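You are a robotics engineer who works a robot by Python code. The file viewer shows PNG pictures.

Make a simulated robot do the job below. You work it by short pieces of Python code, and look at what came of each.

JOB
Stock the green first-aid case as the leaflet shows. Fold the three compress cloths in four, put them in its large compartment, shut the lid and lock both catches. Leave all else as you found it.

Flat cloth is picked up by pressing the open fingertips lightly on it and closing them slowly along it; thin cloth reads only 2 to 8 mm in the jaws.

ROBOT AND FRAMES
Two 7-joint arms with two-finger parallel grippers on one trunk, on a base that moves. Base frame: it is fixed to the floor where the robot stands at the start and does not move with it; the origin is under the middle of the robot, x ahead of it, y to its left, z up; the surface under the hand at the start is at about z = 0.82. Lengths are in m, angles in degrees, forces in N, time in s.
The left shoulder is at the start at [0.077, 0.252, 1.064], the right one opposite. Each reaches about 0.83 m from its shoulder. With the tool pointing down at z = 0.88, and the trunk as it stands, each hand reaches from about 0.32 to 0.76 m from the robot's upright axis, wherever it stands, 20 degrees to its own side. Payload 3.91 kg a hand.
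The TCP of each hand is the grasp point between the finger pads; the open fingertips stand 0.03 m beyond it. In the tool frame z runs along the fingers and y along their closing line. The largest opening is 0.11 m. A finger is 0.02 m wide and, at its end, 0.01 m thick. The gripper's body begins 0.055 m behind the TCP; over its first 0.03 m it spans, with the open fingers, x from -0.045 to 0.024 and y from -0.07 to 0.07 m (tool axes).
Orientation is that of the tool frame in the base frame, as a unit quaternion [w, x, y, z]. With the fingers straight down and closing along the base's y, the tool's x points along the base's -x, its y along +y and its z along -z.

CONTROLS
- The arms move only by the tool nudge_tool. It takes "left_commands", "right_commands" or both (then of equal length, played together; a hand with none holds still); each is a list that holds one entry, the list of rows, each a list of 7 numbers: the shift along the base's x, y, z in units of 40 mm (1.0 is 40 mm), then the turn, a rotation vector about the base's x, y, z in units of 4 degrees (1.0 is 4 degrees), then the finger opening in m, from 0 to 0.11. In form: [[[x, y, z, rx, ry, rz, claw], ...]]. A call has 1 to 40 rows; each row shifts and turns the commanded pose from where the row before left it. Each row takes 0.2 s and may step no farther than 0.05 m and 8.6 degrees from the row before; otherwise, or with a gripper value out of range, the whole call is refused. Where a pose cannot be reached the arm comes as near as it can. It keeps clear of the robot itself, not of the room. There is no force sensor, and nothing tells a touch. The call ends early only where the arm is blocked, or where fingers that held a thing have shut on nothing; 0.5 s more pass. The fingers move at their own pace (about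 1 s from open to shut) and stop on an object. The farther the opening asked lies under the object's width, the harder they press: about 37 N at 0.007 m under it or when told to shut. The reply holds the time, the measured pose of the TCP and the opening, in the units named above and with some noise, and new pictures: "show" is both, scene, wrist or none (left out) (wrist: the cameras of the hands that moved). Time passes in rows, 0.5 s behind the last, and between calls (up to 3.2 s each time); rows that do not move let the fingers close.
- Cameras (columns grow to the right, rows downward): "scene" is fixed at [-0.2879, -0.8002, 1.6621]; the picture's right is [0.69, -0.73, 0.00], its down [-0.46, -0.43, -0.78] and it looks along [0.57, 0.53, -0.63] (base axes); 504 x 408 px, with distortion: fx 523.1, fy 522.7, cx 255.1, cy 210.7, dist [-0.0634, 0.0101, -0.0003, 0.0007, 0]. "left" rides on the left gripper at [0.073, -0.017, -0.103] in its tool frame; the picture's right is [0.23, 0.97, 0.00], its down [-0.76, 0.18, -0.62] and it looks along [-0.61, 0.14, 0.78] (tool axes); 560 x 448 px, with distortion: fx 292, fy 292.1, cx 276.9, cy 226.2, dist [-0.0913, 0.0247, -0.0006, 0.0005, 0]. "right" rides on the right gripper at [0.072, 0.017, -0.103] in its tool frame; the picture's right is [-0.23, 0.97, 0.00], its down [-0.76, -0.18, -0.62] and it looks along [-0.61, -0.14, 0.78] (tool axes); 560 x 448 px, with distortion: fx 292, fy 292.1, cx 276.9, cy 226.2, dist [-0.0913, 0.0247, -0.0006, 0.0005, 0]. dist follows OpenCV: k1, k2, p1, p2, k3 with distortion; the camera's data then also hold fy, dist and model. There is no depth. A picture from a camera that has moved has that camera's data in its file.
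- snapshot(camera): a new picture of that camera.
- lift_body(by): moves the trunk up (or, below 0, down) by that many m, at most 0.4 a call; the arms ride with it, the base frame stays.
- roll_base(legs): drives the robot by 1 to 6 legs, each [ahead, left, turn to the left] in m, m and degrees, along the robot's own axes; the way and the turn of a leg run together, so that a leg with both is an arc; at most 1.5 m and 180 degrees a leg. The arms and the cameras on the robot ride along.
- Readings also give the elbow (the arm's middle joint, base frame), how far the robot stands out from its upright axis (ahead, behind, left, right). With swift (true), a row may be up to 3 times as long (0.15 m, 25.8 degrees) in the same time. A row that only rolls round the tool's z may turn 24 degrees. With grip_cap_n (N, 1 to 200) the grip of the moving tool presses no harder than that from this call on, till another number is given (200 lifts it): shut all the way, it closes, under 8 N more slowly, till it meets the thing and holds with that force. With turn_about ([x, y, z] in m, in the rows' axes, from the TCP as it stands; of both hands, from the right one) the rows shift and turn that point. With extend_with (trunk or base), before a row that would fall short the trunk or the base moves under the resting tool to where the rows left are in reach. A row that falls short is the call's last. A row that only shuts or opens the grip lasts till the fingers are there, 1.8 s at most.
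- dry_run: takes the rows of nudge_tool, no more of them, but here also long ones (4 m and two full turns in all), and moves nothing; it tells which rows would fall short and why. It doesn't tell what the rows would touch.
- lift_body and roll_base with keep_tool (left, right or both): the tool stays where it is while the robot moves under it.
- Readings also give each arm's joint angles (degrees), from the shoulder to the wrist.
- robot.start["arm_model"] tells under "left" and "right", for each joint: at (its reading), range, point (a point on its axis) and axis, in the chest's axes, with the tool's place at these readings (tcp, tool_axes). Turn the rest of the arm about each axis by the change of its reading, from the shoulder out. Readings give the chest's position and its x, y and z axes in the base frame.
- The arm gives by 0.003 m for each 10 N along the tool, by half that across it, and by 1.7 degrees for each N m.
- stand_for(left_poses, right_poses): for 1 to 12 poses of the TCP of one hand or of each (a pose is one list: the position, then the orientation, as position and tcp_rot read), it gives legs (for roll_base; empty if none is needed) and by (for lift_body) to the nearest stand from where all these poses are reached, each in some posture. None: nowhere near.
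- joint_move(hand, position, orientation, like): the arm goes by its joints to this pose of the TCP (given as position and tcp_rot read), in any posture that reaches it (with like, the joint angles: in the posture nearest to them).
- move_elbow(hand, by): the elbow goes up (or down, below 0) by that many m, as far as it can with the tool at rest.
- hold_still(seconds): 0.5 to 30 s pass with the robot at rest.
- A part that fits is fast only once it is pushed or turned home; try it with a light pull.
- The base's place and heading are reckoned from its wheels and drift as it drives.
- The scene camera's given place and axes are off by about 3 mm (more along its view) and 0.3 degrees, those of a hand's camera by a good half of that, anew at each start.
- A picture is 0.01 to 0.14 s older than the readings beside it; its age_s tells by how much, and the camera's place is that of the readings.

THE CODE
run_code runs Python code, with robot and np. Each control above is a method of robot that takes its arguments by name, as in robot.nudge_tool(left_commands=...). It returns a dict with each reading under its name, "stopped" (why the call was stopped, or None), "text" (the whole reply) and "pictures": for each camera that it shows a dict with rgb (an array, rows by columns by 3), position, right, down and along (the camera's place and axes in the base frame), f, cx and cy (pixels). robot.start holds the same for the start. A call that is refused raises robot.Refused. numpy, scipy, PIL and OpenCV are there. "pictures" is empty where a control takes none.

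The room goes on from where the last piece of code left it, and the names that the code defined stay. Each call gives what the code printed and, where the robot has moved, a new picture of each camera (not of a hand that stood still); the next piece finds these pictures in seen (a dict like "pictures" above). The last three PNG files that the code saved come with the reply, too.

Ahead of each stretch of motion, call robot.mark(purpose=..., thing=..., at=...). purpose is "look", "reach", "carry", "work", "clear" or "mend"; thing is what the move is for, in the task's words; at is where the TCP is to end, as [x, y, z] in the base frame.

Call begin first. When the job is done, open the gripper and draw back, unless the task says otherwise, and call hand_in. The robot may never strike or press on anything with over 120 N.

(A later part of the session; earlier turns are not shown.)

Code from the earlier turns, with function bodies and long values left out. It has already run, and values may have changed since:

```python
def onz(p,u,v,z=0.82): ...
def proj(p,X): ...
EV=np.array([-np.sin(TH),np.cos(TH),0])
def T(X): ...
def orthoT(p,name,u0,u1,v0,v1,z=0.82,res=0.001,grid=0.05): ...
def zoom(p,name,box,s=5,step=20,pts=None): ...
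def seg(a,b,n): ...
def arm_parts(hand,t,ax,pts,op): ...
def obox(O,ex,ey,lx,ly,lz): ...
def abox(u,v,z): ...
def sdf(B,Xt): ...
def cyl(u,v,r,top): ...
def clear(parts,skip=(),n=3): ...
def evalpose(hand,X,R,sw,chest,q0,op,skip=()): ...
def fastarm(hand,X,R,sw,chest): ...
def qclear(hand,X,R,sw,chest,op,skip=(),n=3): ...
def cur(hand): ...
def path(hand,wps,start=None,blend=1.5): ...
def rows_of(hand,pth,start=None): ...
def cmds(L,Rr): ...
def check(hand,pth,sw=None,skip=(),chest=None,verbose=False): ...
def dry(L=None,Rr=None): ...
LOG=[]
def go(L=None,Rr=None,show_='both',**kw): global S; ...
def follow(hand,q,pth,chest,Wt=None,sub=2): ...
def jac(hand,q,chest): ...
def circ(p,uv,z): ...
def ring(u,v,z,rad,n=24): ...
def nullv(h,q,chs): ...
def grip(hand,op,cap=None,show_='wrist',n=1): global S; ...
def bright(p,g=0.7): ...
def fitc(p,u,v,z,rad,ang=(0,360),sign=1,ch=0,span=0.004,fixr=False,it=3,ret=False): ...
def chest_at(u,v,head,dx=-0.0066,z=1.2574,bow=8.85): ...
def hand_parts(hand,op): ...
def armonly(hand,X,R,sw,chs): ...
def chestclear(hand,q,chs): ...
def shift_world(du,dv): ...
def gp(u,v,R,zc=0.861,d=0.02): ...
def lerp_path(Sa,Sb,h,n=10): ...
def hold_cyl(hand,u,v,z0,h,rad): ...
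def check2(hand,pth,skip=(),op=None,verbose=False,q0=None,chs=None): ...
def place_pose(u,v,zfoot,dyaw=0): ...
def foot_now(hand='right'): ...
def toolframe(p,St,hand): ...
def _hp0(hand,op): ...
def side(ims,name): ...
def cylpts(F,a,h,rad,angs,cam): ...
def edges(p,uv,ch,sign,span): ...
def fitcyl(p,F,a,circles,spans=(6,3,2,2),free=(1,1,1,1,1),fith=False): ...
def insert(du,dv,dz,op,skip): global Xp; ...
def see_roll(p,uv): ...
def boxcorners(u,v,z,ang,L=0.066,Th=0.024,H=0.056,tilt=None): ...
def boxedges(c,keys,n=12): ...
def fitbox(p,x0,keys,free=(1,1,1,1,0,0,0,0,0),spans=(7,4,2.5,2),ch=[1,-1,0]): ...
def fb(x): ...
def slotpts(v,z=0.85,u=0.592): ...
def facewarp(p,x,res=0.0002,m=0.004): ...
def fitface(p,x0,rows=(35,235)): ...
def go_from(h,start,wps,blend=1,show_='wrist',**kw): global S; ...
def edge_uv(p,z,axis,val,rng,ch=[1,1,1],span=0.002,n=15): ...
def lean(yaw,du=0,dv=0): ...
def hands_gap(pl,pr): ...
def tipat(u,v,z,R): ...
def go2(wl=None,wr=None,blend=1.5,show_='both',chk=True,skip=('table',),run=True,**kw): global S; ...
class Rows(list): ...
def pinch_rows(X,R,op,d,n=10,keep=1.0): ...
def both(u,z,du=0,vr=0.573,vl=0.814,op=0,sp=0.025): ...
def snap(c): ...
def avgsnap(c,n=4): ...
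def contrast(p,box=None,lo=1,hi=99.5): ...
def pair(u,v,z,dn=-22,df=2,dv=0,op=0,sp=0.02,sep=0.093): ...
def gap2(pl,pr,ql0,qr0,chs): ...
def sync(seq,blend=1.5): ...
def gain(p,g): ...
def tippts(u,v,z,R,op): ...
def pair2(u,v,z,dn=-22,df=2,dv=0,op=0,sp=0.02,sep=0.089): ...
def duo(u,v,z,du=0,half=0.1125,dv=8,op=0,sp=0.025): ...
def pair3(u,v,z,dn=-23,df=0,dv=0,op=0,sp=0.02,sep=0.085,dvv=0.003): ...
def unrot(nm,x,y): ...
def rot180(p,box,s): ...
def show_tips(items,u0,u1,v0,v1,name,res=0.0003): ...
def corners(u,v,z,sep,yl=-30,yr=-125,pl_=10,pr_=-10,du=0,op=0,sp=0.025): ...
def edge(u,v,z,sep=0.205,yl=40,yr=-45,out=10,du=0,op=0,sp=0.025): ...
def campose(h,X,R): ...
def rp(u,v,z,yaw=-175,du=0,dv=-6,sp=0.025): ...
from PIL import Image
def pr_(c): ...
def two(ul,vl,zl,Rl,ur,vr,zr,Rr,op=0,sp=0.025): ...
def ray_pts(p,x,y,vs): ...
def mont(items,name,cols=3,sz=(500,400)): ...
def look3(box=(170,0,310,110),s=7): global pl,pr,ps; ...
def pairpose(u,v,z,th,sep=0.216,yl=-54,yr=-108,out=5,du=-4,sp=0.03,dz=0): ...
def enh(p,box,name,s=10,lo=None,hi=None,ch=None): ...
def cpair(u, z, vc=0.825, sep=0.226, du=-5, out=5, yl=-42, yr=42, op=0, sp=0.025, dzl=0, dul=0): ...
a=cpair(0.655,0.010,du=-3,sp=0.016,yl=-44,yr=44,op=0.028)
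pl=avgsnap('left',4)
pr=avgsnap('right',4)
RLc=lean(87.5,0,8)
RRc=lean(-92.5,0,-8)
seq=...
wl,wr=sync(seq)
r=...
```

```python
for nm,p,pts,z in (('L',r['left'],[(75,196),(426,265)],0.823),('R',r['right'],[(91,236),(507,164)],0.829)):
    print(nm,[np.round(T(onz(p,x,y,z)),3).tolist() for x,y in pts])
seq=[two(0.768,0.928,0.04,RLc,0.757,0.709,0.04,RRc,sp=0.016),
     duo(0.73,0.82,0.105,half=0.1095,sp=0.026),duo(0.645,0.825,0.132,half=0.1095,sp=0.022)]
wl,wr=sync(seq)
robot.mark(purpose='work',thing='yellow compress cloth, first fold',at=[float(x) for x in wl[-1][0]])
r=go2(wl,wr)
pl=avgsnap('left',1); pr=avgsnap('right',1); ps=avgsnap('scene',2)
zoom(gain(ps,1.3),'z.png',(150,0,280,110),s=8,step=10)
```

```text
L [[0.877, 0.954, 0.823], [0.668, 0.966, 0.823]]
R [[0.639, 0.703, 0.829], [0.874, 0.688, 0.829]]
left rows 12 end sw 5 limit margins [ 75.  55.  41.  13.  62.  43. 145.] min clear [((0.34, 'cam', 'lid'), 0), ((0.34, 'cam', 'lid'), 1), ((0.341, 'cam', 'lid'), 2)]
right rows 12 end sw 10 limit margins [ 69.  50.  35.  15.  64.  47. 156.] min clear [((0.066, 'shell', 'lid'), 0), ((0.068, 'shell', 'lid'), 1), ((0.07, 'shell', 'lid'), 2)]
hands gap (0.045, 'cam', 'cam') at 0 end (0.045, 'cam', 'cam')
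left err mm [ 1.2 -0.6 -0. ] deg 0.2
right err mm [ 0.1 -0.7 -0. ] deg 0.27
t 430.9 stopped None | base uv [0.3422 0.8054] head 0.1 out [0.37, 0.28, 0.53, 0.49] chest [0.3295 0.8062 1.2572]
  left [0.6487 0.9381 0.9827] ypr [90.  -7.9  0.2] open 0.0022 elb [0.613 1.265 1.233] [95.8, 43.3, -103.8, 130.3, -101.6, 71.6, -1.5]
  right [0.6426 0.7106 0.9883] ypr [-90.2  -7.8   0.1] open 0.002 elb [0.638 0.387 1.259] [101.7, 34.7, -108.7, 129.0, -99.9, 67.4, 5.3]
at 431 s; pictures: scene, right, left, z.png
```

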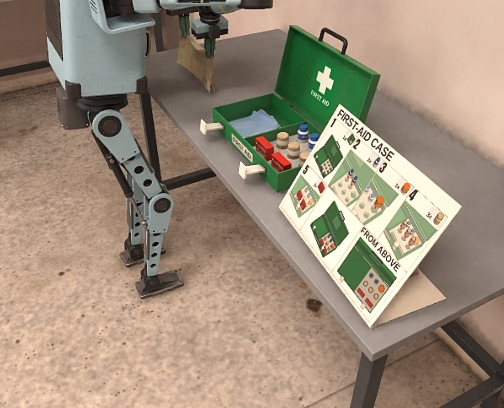

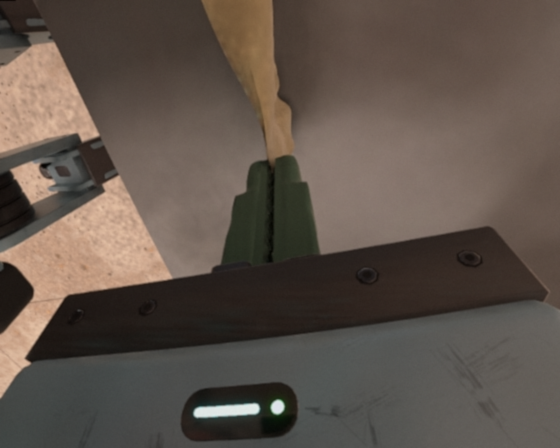

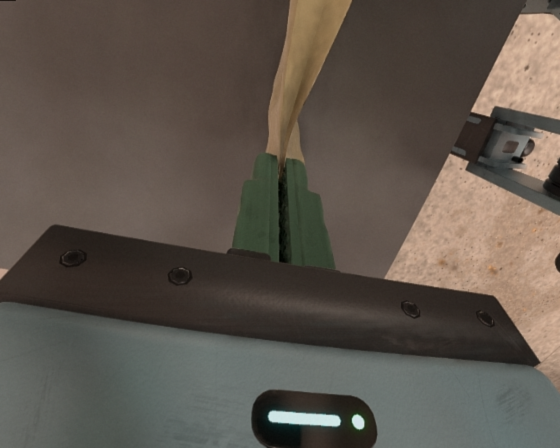

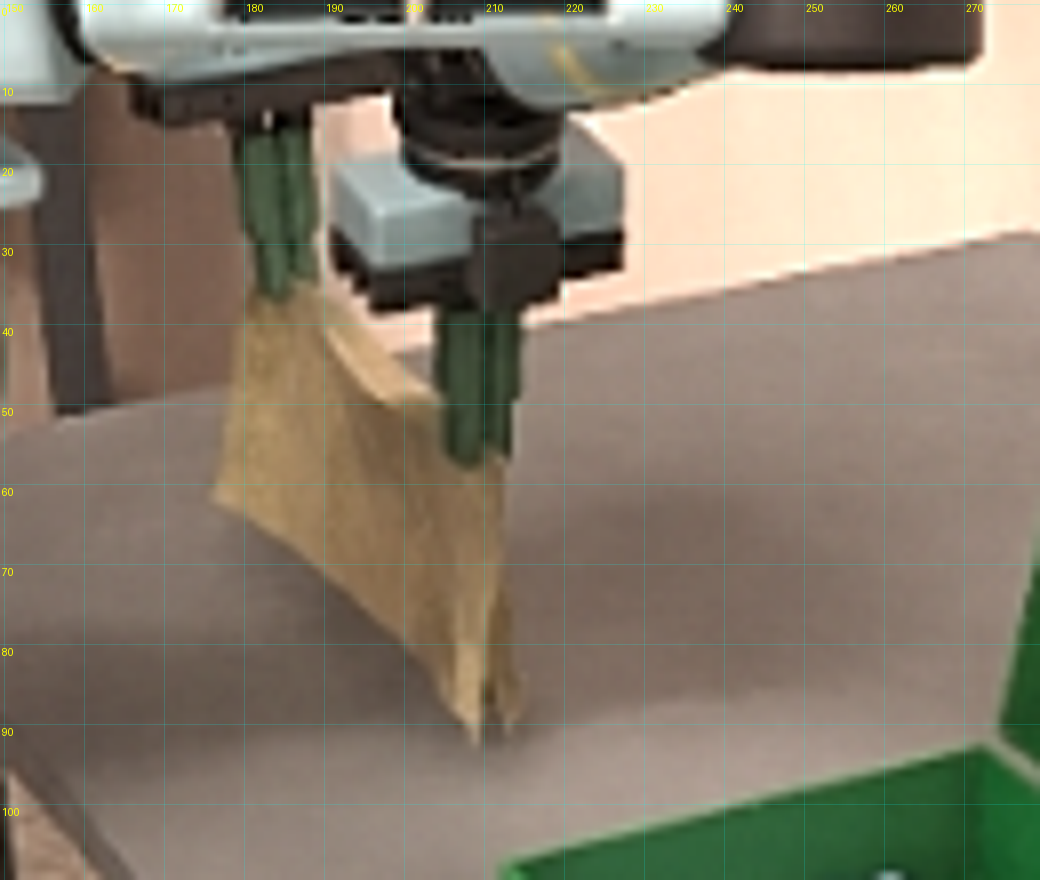

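```python
def duo2(u,v,zl,zr,du=0,dur=0,op=0,sp=0.025,half=0.1095):
    a=duo(u,v,zl,du=du,half=half,op=op,sp=sp); b=duo(u+dur,v,zr,du=du,half=half,op=op,sp=sp)
    return (a[0],b[1])
u0=0.645
seq=[duo2(u0+0.02,0.830,0.108,0.120,sp=0.016),duo2(u0+0.055,0.838,0.098,0.110,sp=0.02),duo2(u0+0.092,0.844,0.090,0.102,du=3,sp=0.02),
     duo2(u0+0.125,0.845,0.064,0.074,du=8,dur=0.003,sp=0.02),duo2(u0+0.153,0.845,0.029,0.034,du=13,dur=0.006,sp=0.018),duo2(u0+0.166,0.845,0.011,0.011,du=16,dur=0.008,sp=0.012)]
wl,wr=sync(seq)
r=go2(wl,wr,run=False)
```

```text
left rows 16 end sw 8 limit margins [ 75.  47.  42.  14.  61.  41. 121.] min clear [((0.272, 'wrist', 'wall'), 15), ((0.275, 'wrist', 'wall'), 14), ((0.284, 'wrist', 'wall'), 13)]
right rows 16 end sw 9 limit margins [ 69.  35.  38.  16.  64.  42. 125.] min clear [((0.052, 'shell', 'lid'), 12), ((0.052, 'shell', 'lid'), 13), ((0.053, 'shell', 'lid'), 11)]
hands gap (0.044, 'cam', 'cam') at 13 end (0.044, 'cam', 'cam')
every row is in reach
at 432 s; pictures: scene
```

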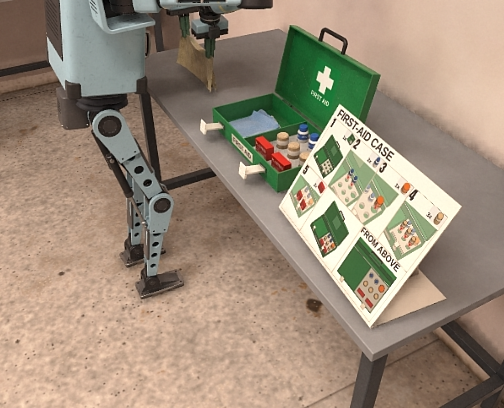

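```python
seq=[duo2(u0+0.02,0.836,0.108,0.120,sp=0.016),duo2(u0+0.055,0.848,0.098,0.110,sp=0.02),duo2(u0+0.092,0.853,0.090,0.102,du=3,sp=0.02),
     duo2(u0+0.125,0.853,0.064,0.074,du=8,dur=0.003,sp=0.02),duo2(u0+0.153,0.853,0.029,0.034,du=13,dur=0.006,sp=0.018),duo2(u0+0.166,0.853,0.011,0.011,du=16,dur=0.008,sp=0.012)]
wl,wr=sync(seq)
robot.mark(purpose='work',thing='yellow compress cloth, first fold',at=[float(x) for x in wl[-1][0]])
r=go2(wl,wr)
pl=avgsnap('left',3); pr=avgsnap('right',3); ps=avgsnap('scene',3)
orthoT(gain(pl,1.4),'o1.png',0.64,0.90,0.82,1.04,z=0.824,res=0.0004,grid=0.02)
orthoT(gain(pr,1.2),'o2.png',0.64,0.90,0.66,0.88,z=0.830,res=0.0004,grid=0.02)
```

```text
left rows 16 end sw 8 limit margins [ 75.  48.  42.  14.  61.  41. 121.] min clear [((0.272, 'wrist', 'wall'), 15), ((0.275, 'wrist', 'wall'), 14), ((0.284, 'wrist', 'wall'), 13)]
right rows 16 end sw 8 limit margins [ 69.  34.  38.  16.  64.  41. 125.] min clear [((0.058, 'shell', 'lid'), 12), ((0.059, 'shell', 'lid'), 11), ((0.059, 'shell', 'lid'), 13)]
hands gap (0.044, 'cam', 'cam') at 13 end (0.044, 'cam', 'cam')
left err mm [ 0.7 -0.9 -0.4] deg 0.57
right err mm [ 0.4 -0.9 -0. ] deg 0.2
t 435.3 stopped None | base uv [0.3422 0.8054] head 0.1 out [0.6, 0.28, 0.44, 0.37] chest [0.33   0.8062 1.2566]
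  left [0.8224 0.9658 0.8601] ypr [91.6 -8.2 16.2] open 0.0022 elb [0.652 1.17  1.16 ] [82.9, 24.8, -101.4, 66.2, -78.8, 74.2, -51.2]
  right [0.8252 0.7385 0.8661] ypr [-91.1  -8.1 -16.2] open 0.0018 elb [0.668 0.517 1.162] [84.1, 11.2, -103.6, 57.9, -75.8, 73.8, -47.0]
at 435 s; pictures: scene, right, left, o1.png, o2.png
```

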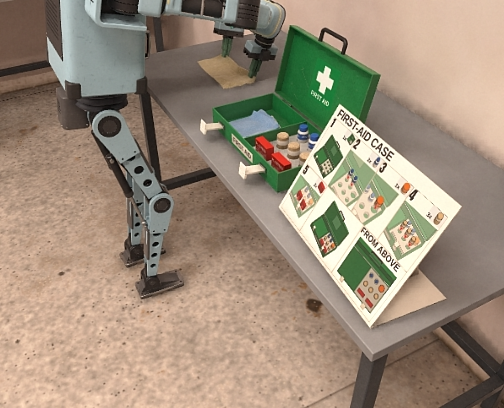

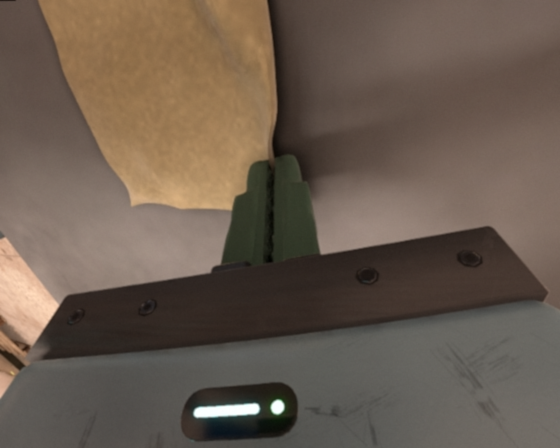

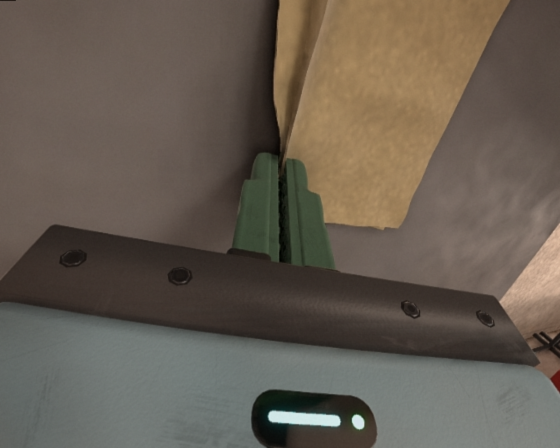

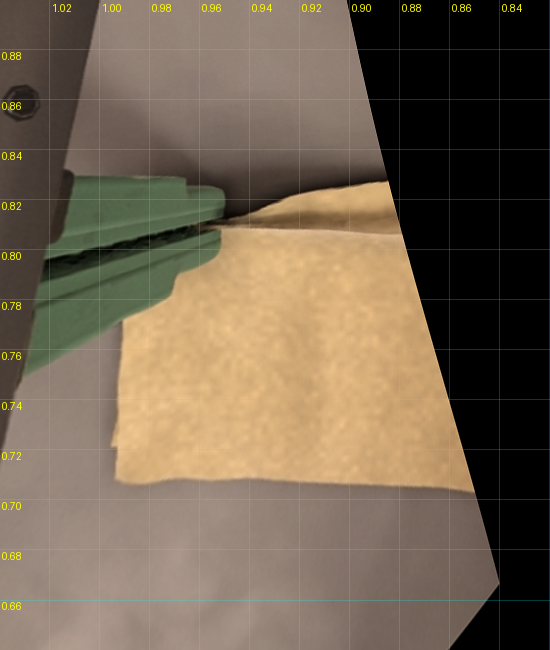

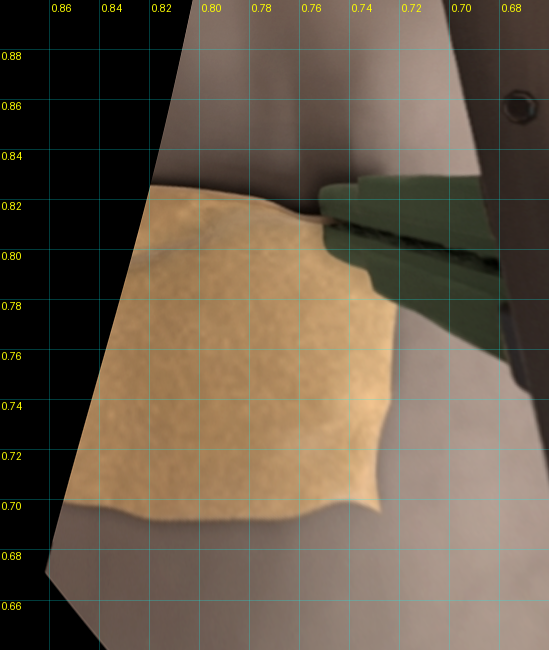

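```python
pr_(pair3(0.765,0.86,0.055))
a=duo2(u0+0.172,0.853,0.012,0.012,du=16,dur=0.008,sp=0.012,op=0.026)
b=duo2(u0+0.190,0.853,0.022,0.022,du=15,dur=0.006,sp=0.012,op=0.028)
seq=[(a[0]+(3,),a[1]+(3,)),b,
     two(0.850,0.950,0.062,lean(112,12,8),0.800,0.755,0.062,lean(-68,3,-7),op=0.045,sp=0.024),
     two(0.838,0.900,0.066,lean(158,10,4),0.730,0.812,0.066,lean(-22,-11,-3),op=0.056,sp=0.026),
     two(0.818,0.863,0.055,lean(180,9,0),0.716,0.857,0.055,lean(0,-15,0),op=0.056,sp=0.02)]
wl,wr=sync(seq)
r=go2(wl,wr,run=False)
```

```text
[0.808 0.861 0.906] [0.808 0.861 0.876] [1. 0. 0.] [ 0.  0. -1.] (0, 0.02)
[0.711 0.858 0.908] [0.723 0.858 0.881] [-0.92  0.   -0.39] [ 0.39  0.   -0.92] (0, 0.02)
left rows 21 end sw 13 limit margins [ 78.  34.  39.  59.  83.  39. 116.] min clear [((0.222, 'cam', 'wall'), 13), ((0.222, 'cam', 'wall'), 14), ((0.223, 'cam', 'wall'), 12)]
right rows 21 end sw 19 limit margins [ 71.  22.  29.  41.  53.  40. 100.] min clear [((0.061, 'shell', 'lid'), 0), ((0.062, 'shell', 'lid'), 1), ((0.062, 'shell', 'lid'), 2)]
hands gap (0.022, 'body', 'body') at 16 end (0.045, 'shell', 'wrist')
every row is in reach
at 435 s; pictures: scene
```

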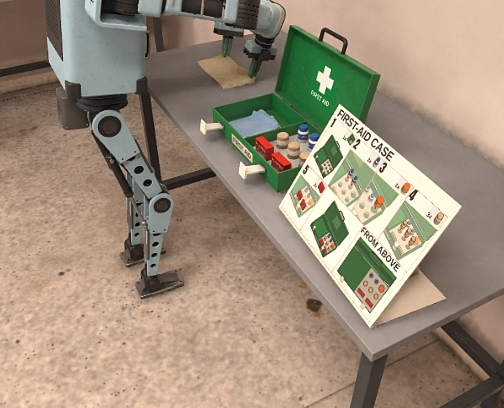

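```python
seq[3]=two(0.846,0.900,0.066,lean(160,11,4),0.718,0.810,0.066,lean(-20,-13,-3),op=0.056,sp=0.026)
wl,wr=sync(seq)
hands_gap(path('left',wl),path('right',wr))
robot.mark(purpose='reach',thing='yellow compress cloth, middle of the strip',at=[float(x) for x in wl[-1][0]])
r=go2(wl,wr)
pl=avgsnap('left',3); pr=avgsnap('right',3); ps=avgsnap('scene',3)
orthoT(gain(pl,1.4),'o1.png',0.66,0.90,0.69,1.03,z=0.824,res=0.0004,grid=0.02)
orthoT(gain(pr,1.2),'o2.png',0.66,0.90,0.69,1.03,z=0.830,res=0.0004,grid=0.02)
```

```text
hands gap (0.041, 'cam', 'cam') at 6 end (0.045, 'shell', 'wrist')
left rows 21 end sw 13 limit margins [ 78.  34.  38.  59.  83.  39. 116.] min clear [((0.213, 'cam', 'wall'), 14), ((0.213, 'cam', 'wall'), 15), ((0.215, 'cam', 'wall'), 13)]
right rows 21 end sw 20 limit margins [ 71.  22.  29.  38.  51.  40. 100.] min clear [((0.061, 'shell', 'lid'), 0), ((0.062, 'shell', 'lid'), 1), ((0.062, 'shell', 'lid'), 2)]
hands gap (0.041, 'cam', 'cam') at 6 end (0.045, 'shell', 'wrist')
left err mm [ 0.1 -0.5 -0.6] deg 0.35
right err mm [ 0.8 -0.8  0.3] deg 0.31
t 440.1 stopped None | base uv [0.3422 0.8054] head 0.1 out [0.6, 0.28, 0.36, 0.32] chest [0.3293 0.806  1.2575]
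  left [0.8228 0.8625 0.9055] ypr [-179.8    8.8    0.1] open 0.0546 elb [0.679 1.093 1.205] [92.1, 10.9, -109.3, 68.8, -80.9, 73.1, 56.5]
  right [0.709  0.8562 0.9123] ypr [ 0.1 14.8 -0.3] open 0.055 elb [0.681 0.585 1.24 ] [98.7, -0.9, -117.8, 98.7, -110.6, 66.4, -72.6]
at 440 s; pictures: scene, right, left, o1.png, o2.png
```

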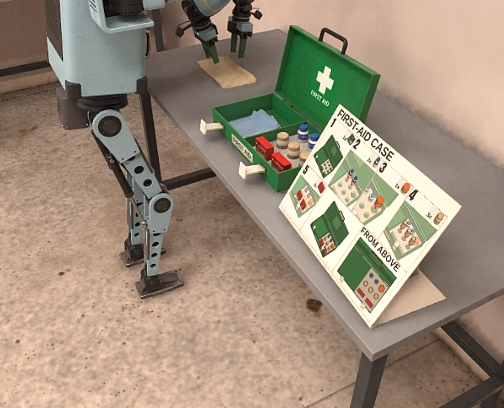

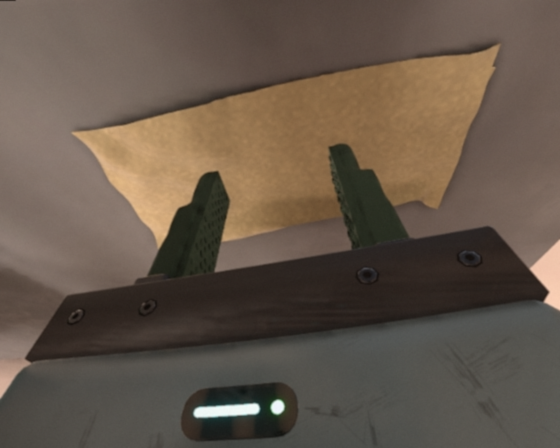

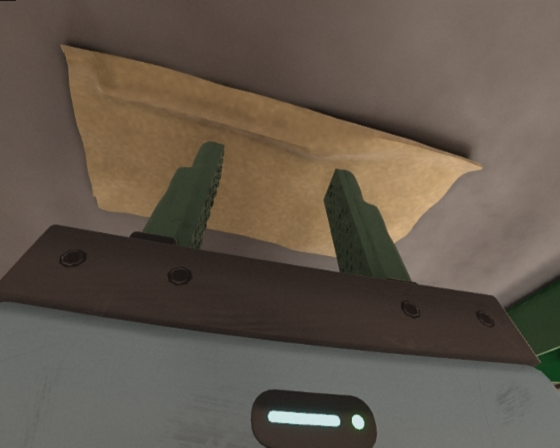

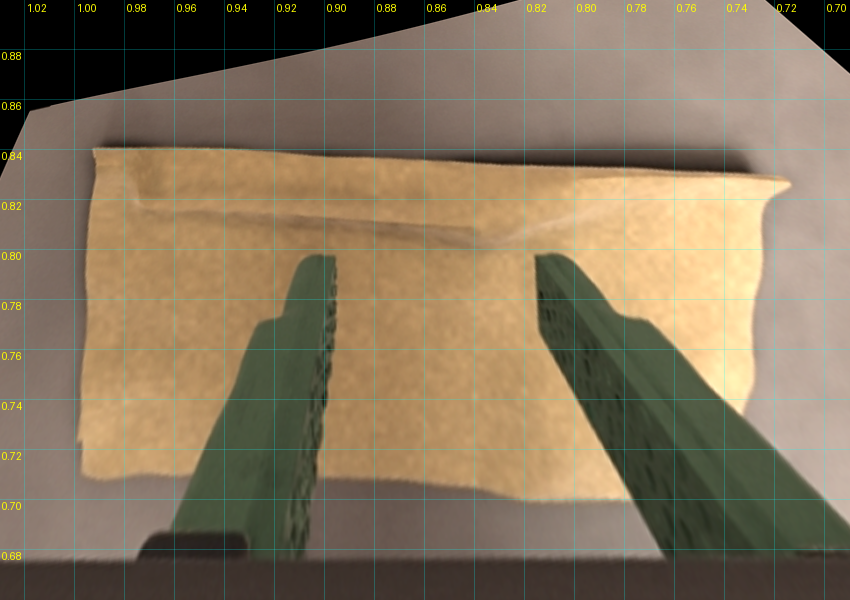

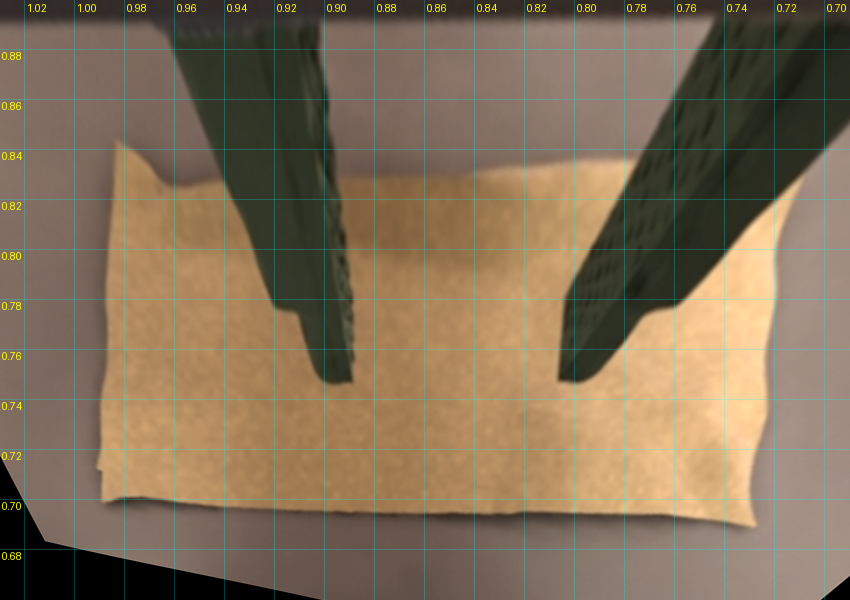

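```python
RLf=lean(180.8,9,0); RRf=lean(0.8,-15,0)
seq=[two(0.813,0.860,0.02,RLf,0.715,0.856,0.053,RRf,op=0.058,sp=0.016),
     two(0.812,0.860,0.0003,RLf,0.715,0.856,0.05,RRf,op=0.058,sp=0.009)]
wl,wr=sync(seq)
wr=[(w[0],w[1],0.075)+tuple(w[3:]) for w in wr]
r=go2(wl,wr,run=False)
```

```text
left rows 6 end sw 14 limit margins [ 78.  31.  36.  61.  81.  42. 116.] min clear [((0.247, 'cam', 'wall'), 0), ((0.249, 'cam', 'wall'), 1), ((0.251, 'cam', 'wall'), 2)]
right rows 6 end sw 20 limit margins [71. 22. 29. 45. 52. 49. 99.] min clear [((0.148, 'elbow', 'lid'), 4), ((0.148, 'elbow', 'lid'), 5), ((0.149, 'elbow', 'lid'), 1)]
hands gap (0.025, 'shell', 'body') at 5 end (0.025, 'shell', 'body')
every row is in reach
at 440 s; pictures: scene
```

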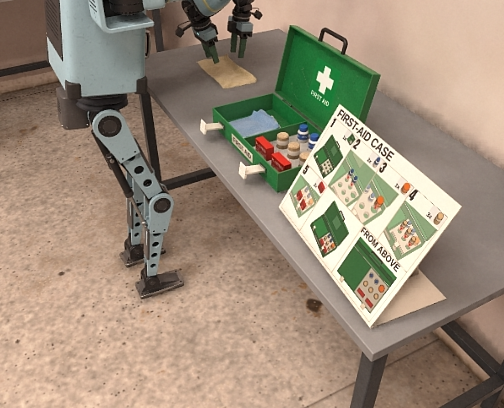

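```python
RRf=lean(0.8,-18,0)
seq=[two(0.813,0.860,0.02,RLf,0.715,0.856,0.046,RRf,op=0.058,sp=0.016),
     two(0.812,0.860,0.0003,RLf,0.715,0.856,0.04,RRf,op=0.058,sp=0.009)]
wl,wr=sync(seq)
wr=[(w[0],w[1],0.075)+tuple(w[3:]) for w in wr]
robot.mark(purpose='reach',thing='yellow compress cloth, middle of the strip',at=[float(x) for x in wl[-1][0]])
r=go2(wl,wr,show_='wrist')
p1=r
r=go2(Rows(pinch_rows(wl[-1][0],RLf,0.058,EV,n=10,keep=0)[1:]),None,chk=False)
pl=avgsnap('left',3); pr=avgsnap('right',3)
zoom(gain(pr,1.3),'z2.png',(60,0,520,260),s=3,step=40)
orthoT(gain(pr,1.2),'o2.png',0.66,0.86,0.72,1.0,z=0.830,res=0.0003,grid=0.02)
```

```text
left rows 6 end sw 14 limit margins [ 78.  31.  36.  61.  81.  42. 116.] min clear [((0.247, 'cam', 'wall'), 0), ((0.249, 'cam', 'wall'), 1), ((0.251, 'cam', 'wall'), 2)]
right rows 6 end sw 20 limit margins [ 71.  21.  27.  44.  48.  49. 100.] min clear [((0.148, 'elbow', 'lid'), 4), ((0.148, 'elbow', 'lid'), 5), ((0.149, 'elbow', 'lid'), 2)]
hands gap (0.037, 'shell', 'body') at 5 end (0.037, 'shell', 'body')
left err mm [ 0.5 -0.4 -0. ] deg 0.36
right err mm [ 0.7 -1.2  0.4] deg 0.27
t 441.7 stopped None | base uv [0.3422 0.8054] head 0.1 out [0.59, 0.28, 0.35, 0.32] chest [0.3291 0.8062 1.2575]
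  left [0.8172 0.8596 0.8514] ypr [-179.     8.9    0.1] open 0.0576 elb [0.673 1.078 1.172] [86.4, 8.4, -110.8, 63.3, -83.1, 69.2, 55.4]
  right [0.7065 0.8548 0.8969] ypr [ 0.6 18.  -0.3] open 0.0759 elb [0.68  0.589 1.231] [97.4, -1.8, -120.1, 99.4, -116.1, 66.2, -68.7]
left err mm [ 0.2 -1.2  0.9] deg 0.3
t 450.3 stopped None | base uv [0.3422 0.8054] head 0.1 out [0.59, 0.28, 0.35, 0.32] chest [0.3291 0.8062 1.2575]
  left [0.8169 0.8588 0.8523] ypr [-178.9    8.8   -0.1] open 0.0062 elb [0.674 1.077 1.173] [86.5, 8.3, -110.9, 63.5, -83.2, 69.3, 55.8]
  right [0.7065 0.8548 0.8971] ypr [ 0.6 18.  -0.3] open 0.0759 elb [0.68  0.589 1.231] [97.4, -1.8, -120.1, 99.5, -116.1, 66.2, -68.7]
at 450 s; pictures: scene, right, left, z2.png, o2.png
```

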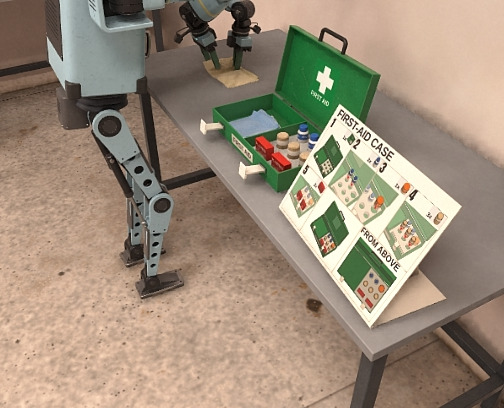

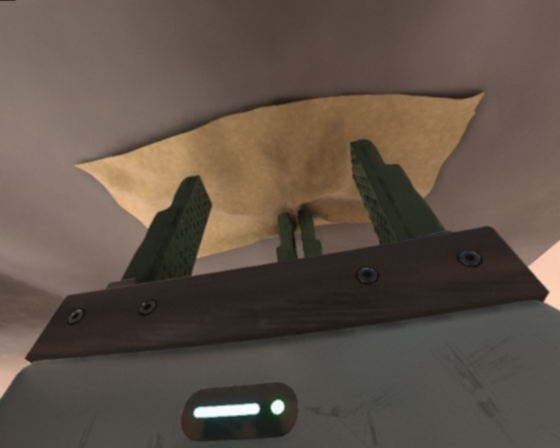

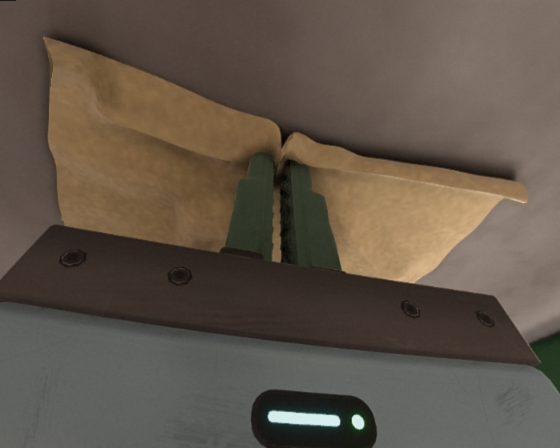

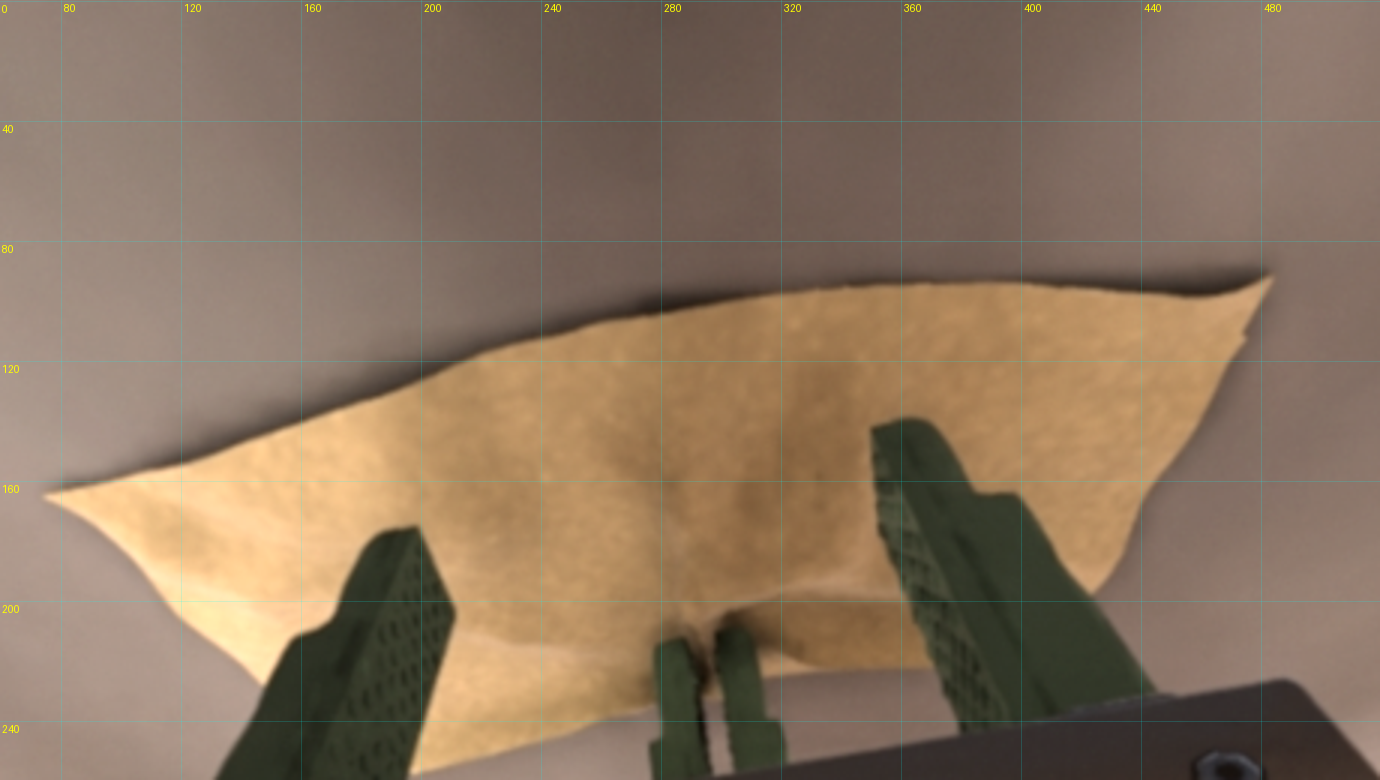

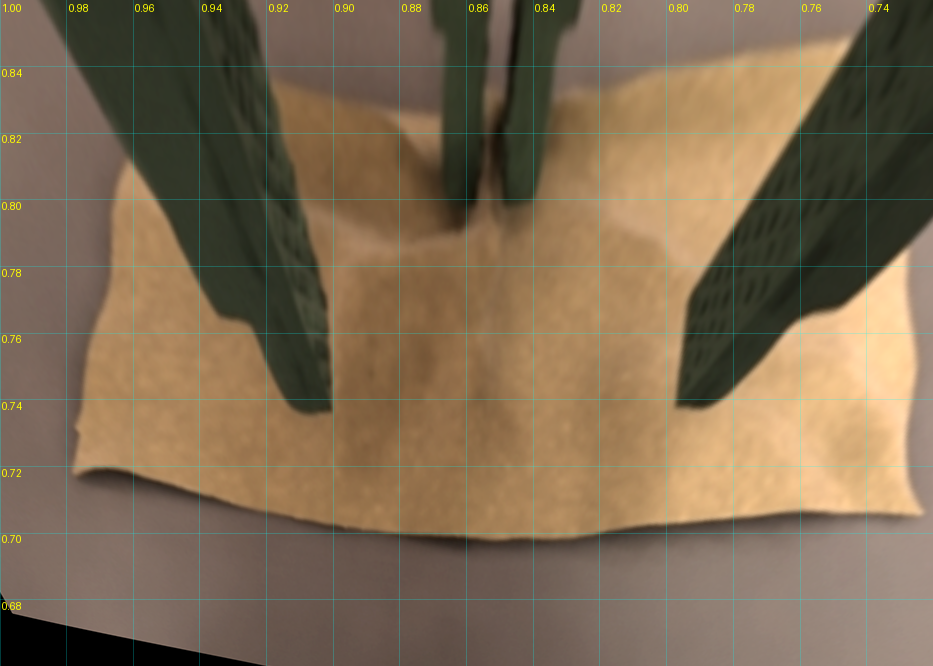

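```python
mont([(LOG[91]['pictures'].get('right',LOG[90]['pictures']['right']),(40,0,540,300),'91',1.3),(LOG[92]['pictures']['right'],(40,0,540,300),'92',1.3),(pr,(40,0,540,300),'now',1.3),(pl,(40,0,540,300),'now L',1.4)],'m1.png',cols=2,sz=(750,450))
print(list(LOG[91]['pictures']))
ps=avgsnap('scene',6); zoom(gain(ps,1.3),'z.png',(190,40,270,100),s=12,step=10)
```

```text
Traceback (most recent call last):
  File "code241", line 2, in <module>
    mont([(LOG[91]['pictures'].get('right',LOG[90]['pictures']['right']),(40,0,540,300),'91',1.3),(LOG[92]['pictures']['right'],(40,0,540,300),'92',1.3),(pr,(40,0,540,300),'now',1.3),(pl,(40,0,540,300),'now L',1.4)],'m1.png',cols=2,sz=(750,450))
                                           ~~~~~~~~~~~~~~~~~~~^^^^^^^^^
KeyError: 'right'
at 450 s; pictures: none, as the robot has not moved
```

```python
print([(i,list(LOG[i]['pictures'])) for i in (89,90,91,92,93)])
mont([(LOG[91]['pictures']['left'],(40,0,540,300),'91L',1.3),(LOG[92]['pictures']['right'],(40,0,540,300),'92',1.3),(pl,(40,0,540,300),'now L',1.4),(pr,(40,0,540,300),'now',1.3)],'m1.png',cols=2,sz=(750,450))
ps=avgsnap('scene',6); zoom(gain(ps,1.3),'z.png',(190,40,270,100),s=12,step=10)
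```

```text
[(89, ['scene', 'right', 'left']), (90, []), (91, ['scene', 'left']), (92, ['scene', 'right']), (93, ['scene', 'right', 'left'])]
at 450 s; pictures: m1.png, z.png
```

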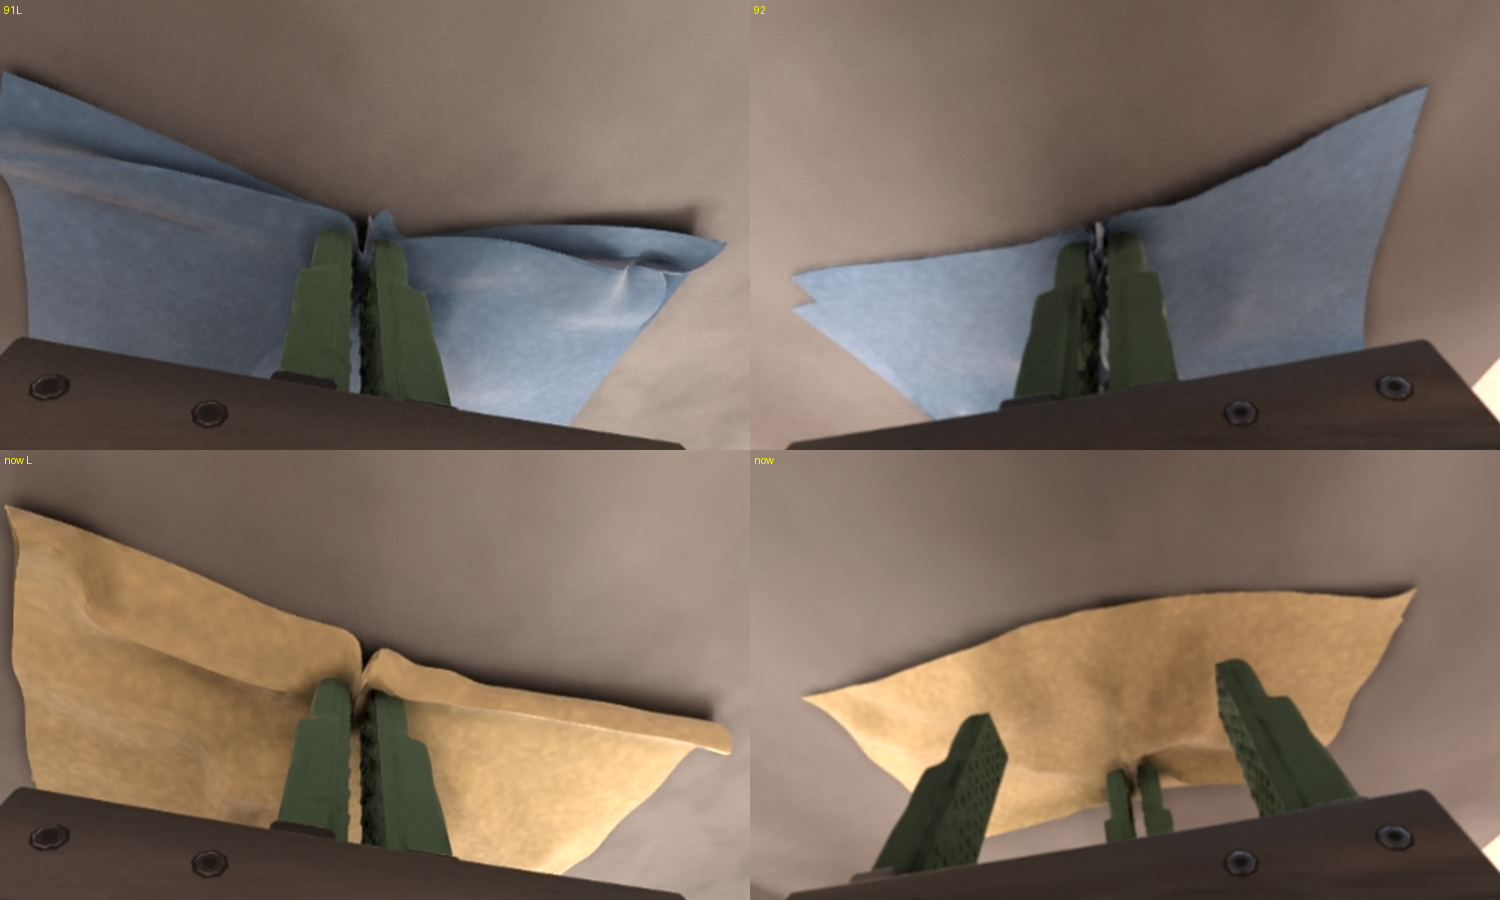

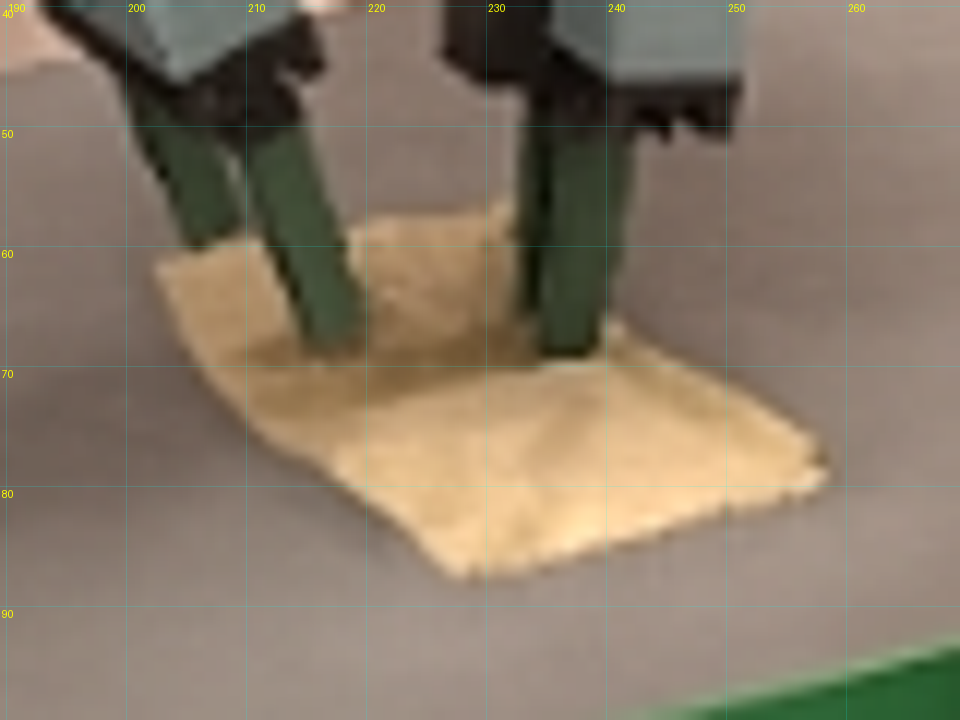

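```python
pts=[(75,165),(120,155),(160,138),(200,125),(220,117),(250,110),(280,104),(320,97),(360,94),(400,94),(440,97),(484,92)]
from PIL import ImageDraw
s=14; box=(195,55,240,95)
im=Image.fromarray(np.clip(ps['rgb'].astype(float)*1.3,0,255).astype(np.uint8)).crop(box).resize(((box[2]-box[0])*s*2,(box[3]-box[1])*s*2),Image.BICUBIC); d=ImageDraw.Draw(im)
for z,c in ((0.829,'red'),(0.839,'lime'),(0.849,'blue')):
    q=[proj(ps,onz(pr,x,y,z)+np.array([0,0,-0.006]))[0] for x,y in pts]
    d.line([((a-box[0]+.5)*s*2,(b-box[1]+.5)*s*2) for a,b in q],fill=c,width=2)
im.save('z.png')
```

```text
at 450 s; pictures: z.png
```

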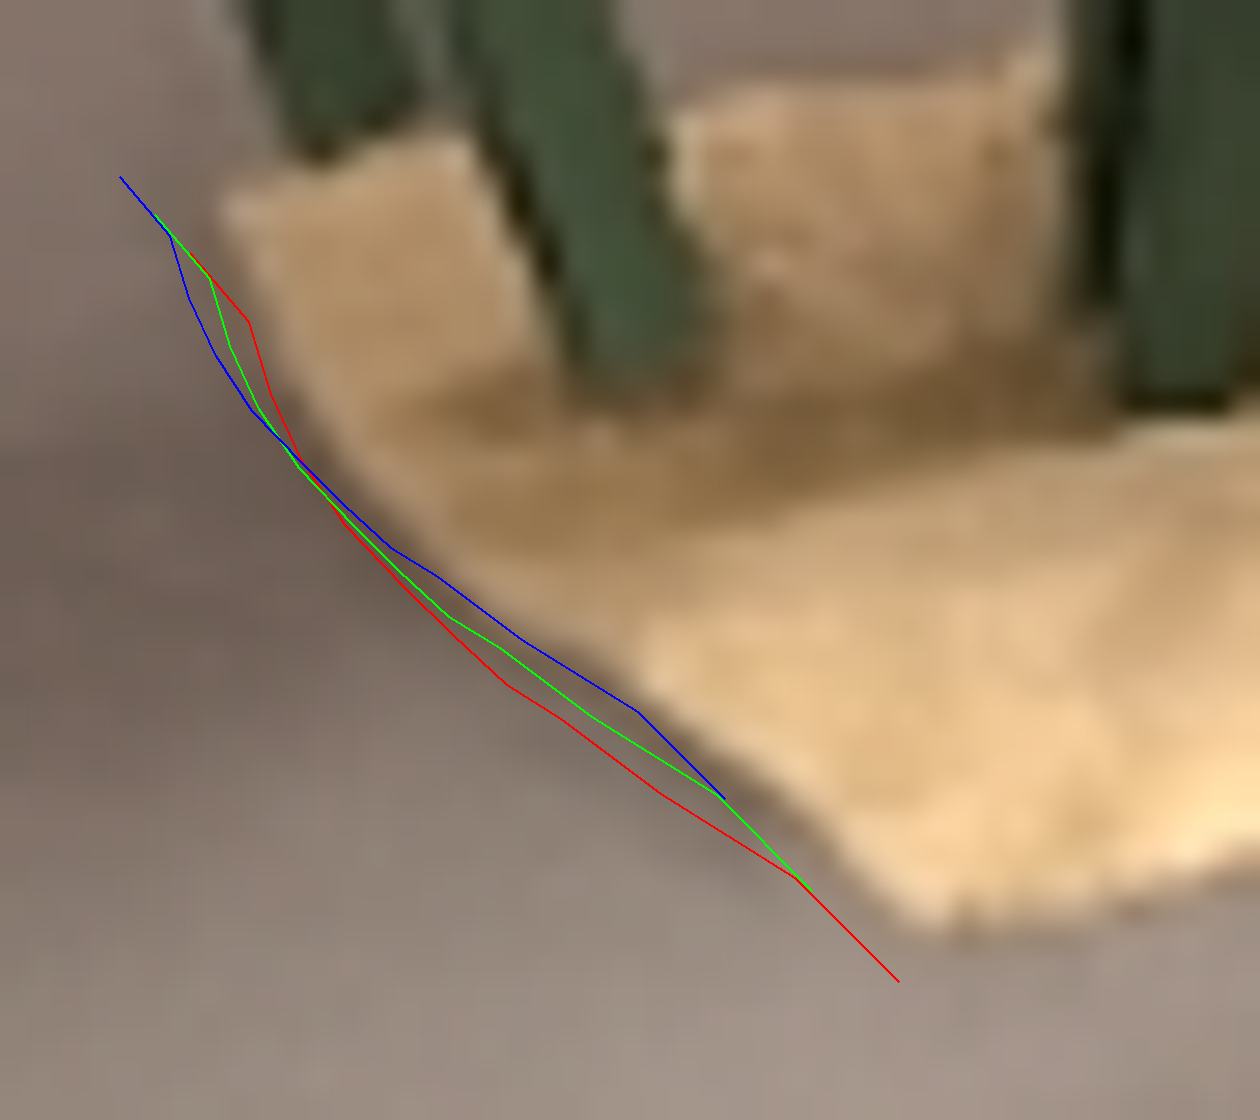

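```python
RL2=lean(180.8,17,0); RR2=lean(0.8,-17,0)
seq=[two(0.814,0.860,0.022,lean(180.8,14,0),0.724,0.854,0.034,RR2,op=0.0,sp=0.01),
     two(0.815,0.860,0.036,RL2,0.731,0.853,0.018,RR2,op=0.0,sp=0.009)]
wl,wr=sync(seq)
wr=[(w[0],w[1],0.066)+tuple(w[3:]) for w in wr]
robot.mark(purpose='work',thing='yellow compress cloth, second fold',at=[float(x) for x in wl[-1][0]])
r=go2(wl,wr)
pl=avgsnap('left',2); pr=avgsnap('right',3); ps=avgsnap('scene',5)
zoom(gain(pr,1.3),'z2.png',(60,0,520,260),s=3,step=40)
zoom(gain(ps,1.3),'z.png',(190,40,270,100),s=12,step=10)
```

```text
left rows 6 end sw 12 limit margins [ 82.  29.  36.  53.  82.  35. 117.] min clear [((0.232, 'cam', 'wall'), 5), ((0.234, 'cam', 'wall'), 4), ((0.236, 'cam', 'wall'), 3)]
right rows 6 end sw 21 limit margins [73. 21. 26. 45. 48. 49. 99.] min clear [((0.14, 'elbow', 'lid'), 5), ((0.141, 'elbow', 'lid'), 4), ((0.143, 'elbow', 'lid'), 3)]
hands gap (0.038, 'shell', 'body') at 0 end (0.049, 'body', 'body')
left err mm [ 1.2 -0.5 -0.5] deg 0.46
right err mm [ 0.7 -0.9 -0.4] deg 0.15
t 451.9 stopped None | base uv [0.3422 0.8054] head 0.1 out [0.61, 0.28, 0.33, 0.32] chest [0.3294 0.8061 1.2574]
  left [0.8249 0.8595 0.8857] ypr [-179.    16.7    0. ] open 0.0024 elb [0.676 1.063 1.18 ] [87.4, 6.0, -107.2, 55.2, -75.6, 79.3, 48.3]
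  right [0.7229 0.8521 0.8743] ypr [ 0.9 16.9 -0.4] open 0.0671 elb [0.679 0.589 1.216] [94.9, -1.8, -121.4, 94.3, -115.8, 63.3, -73.0]
at 452 s; pictures: scene, right, left, z2.png, z.png
```

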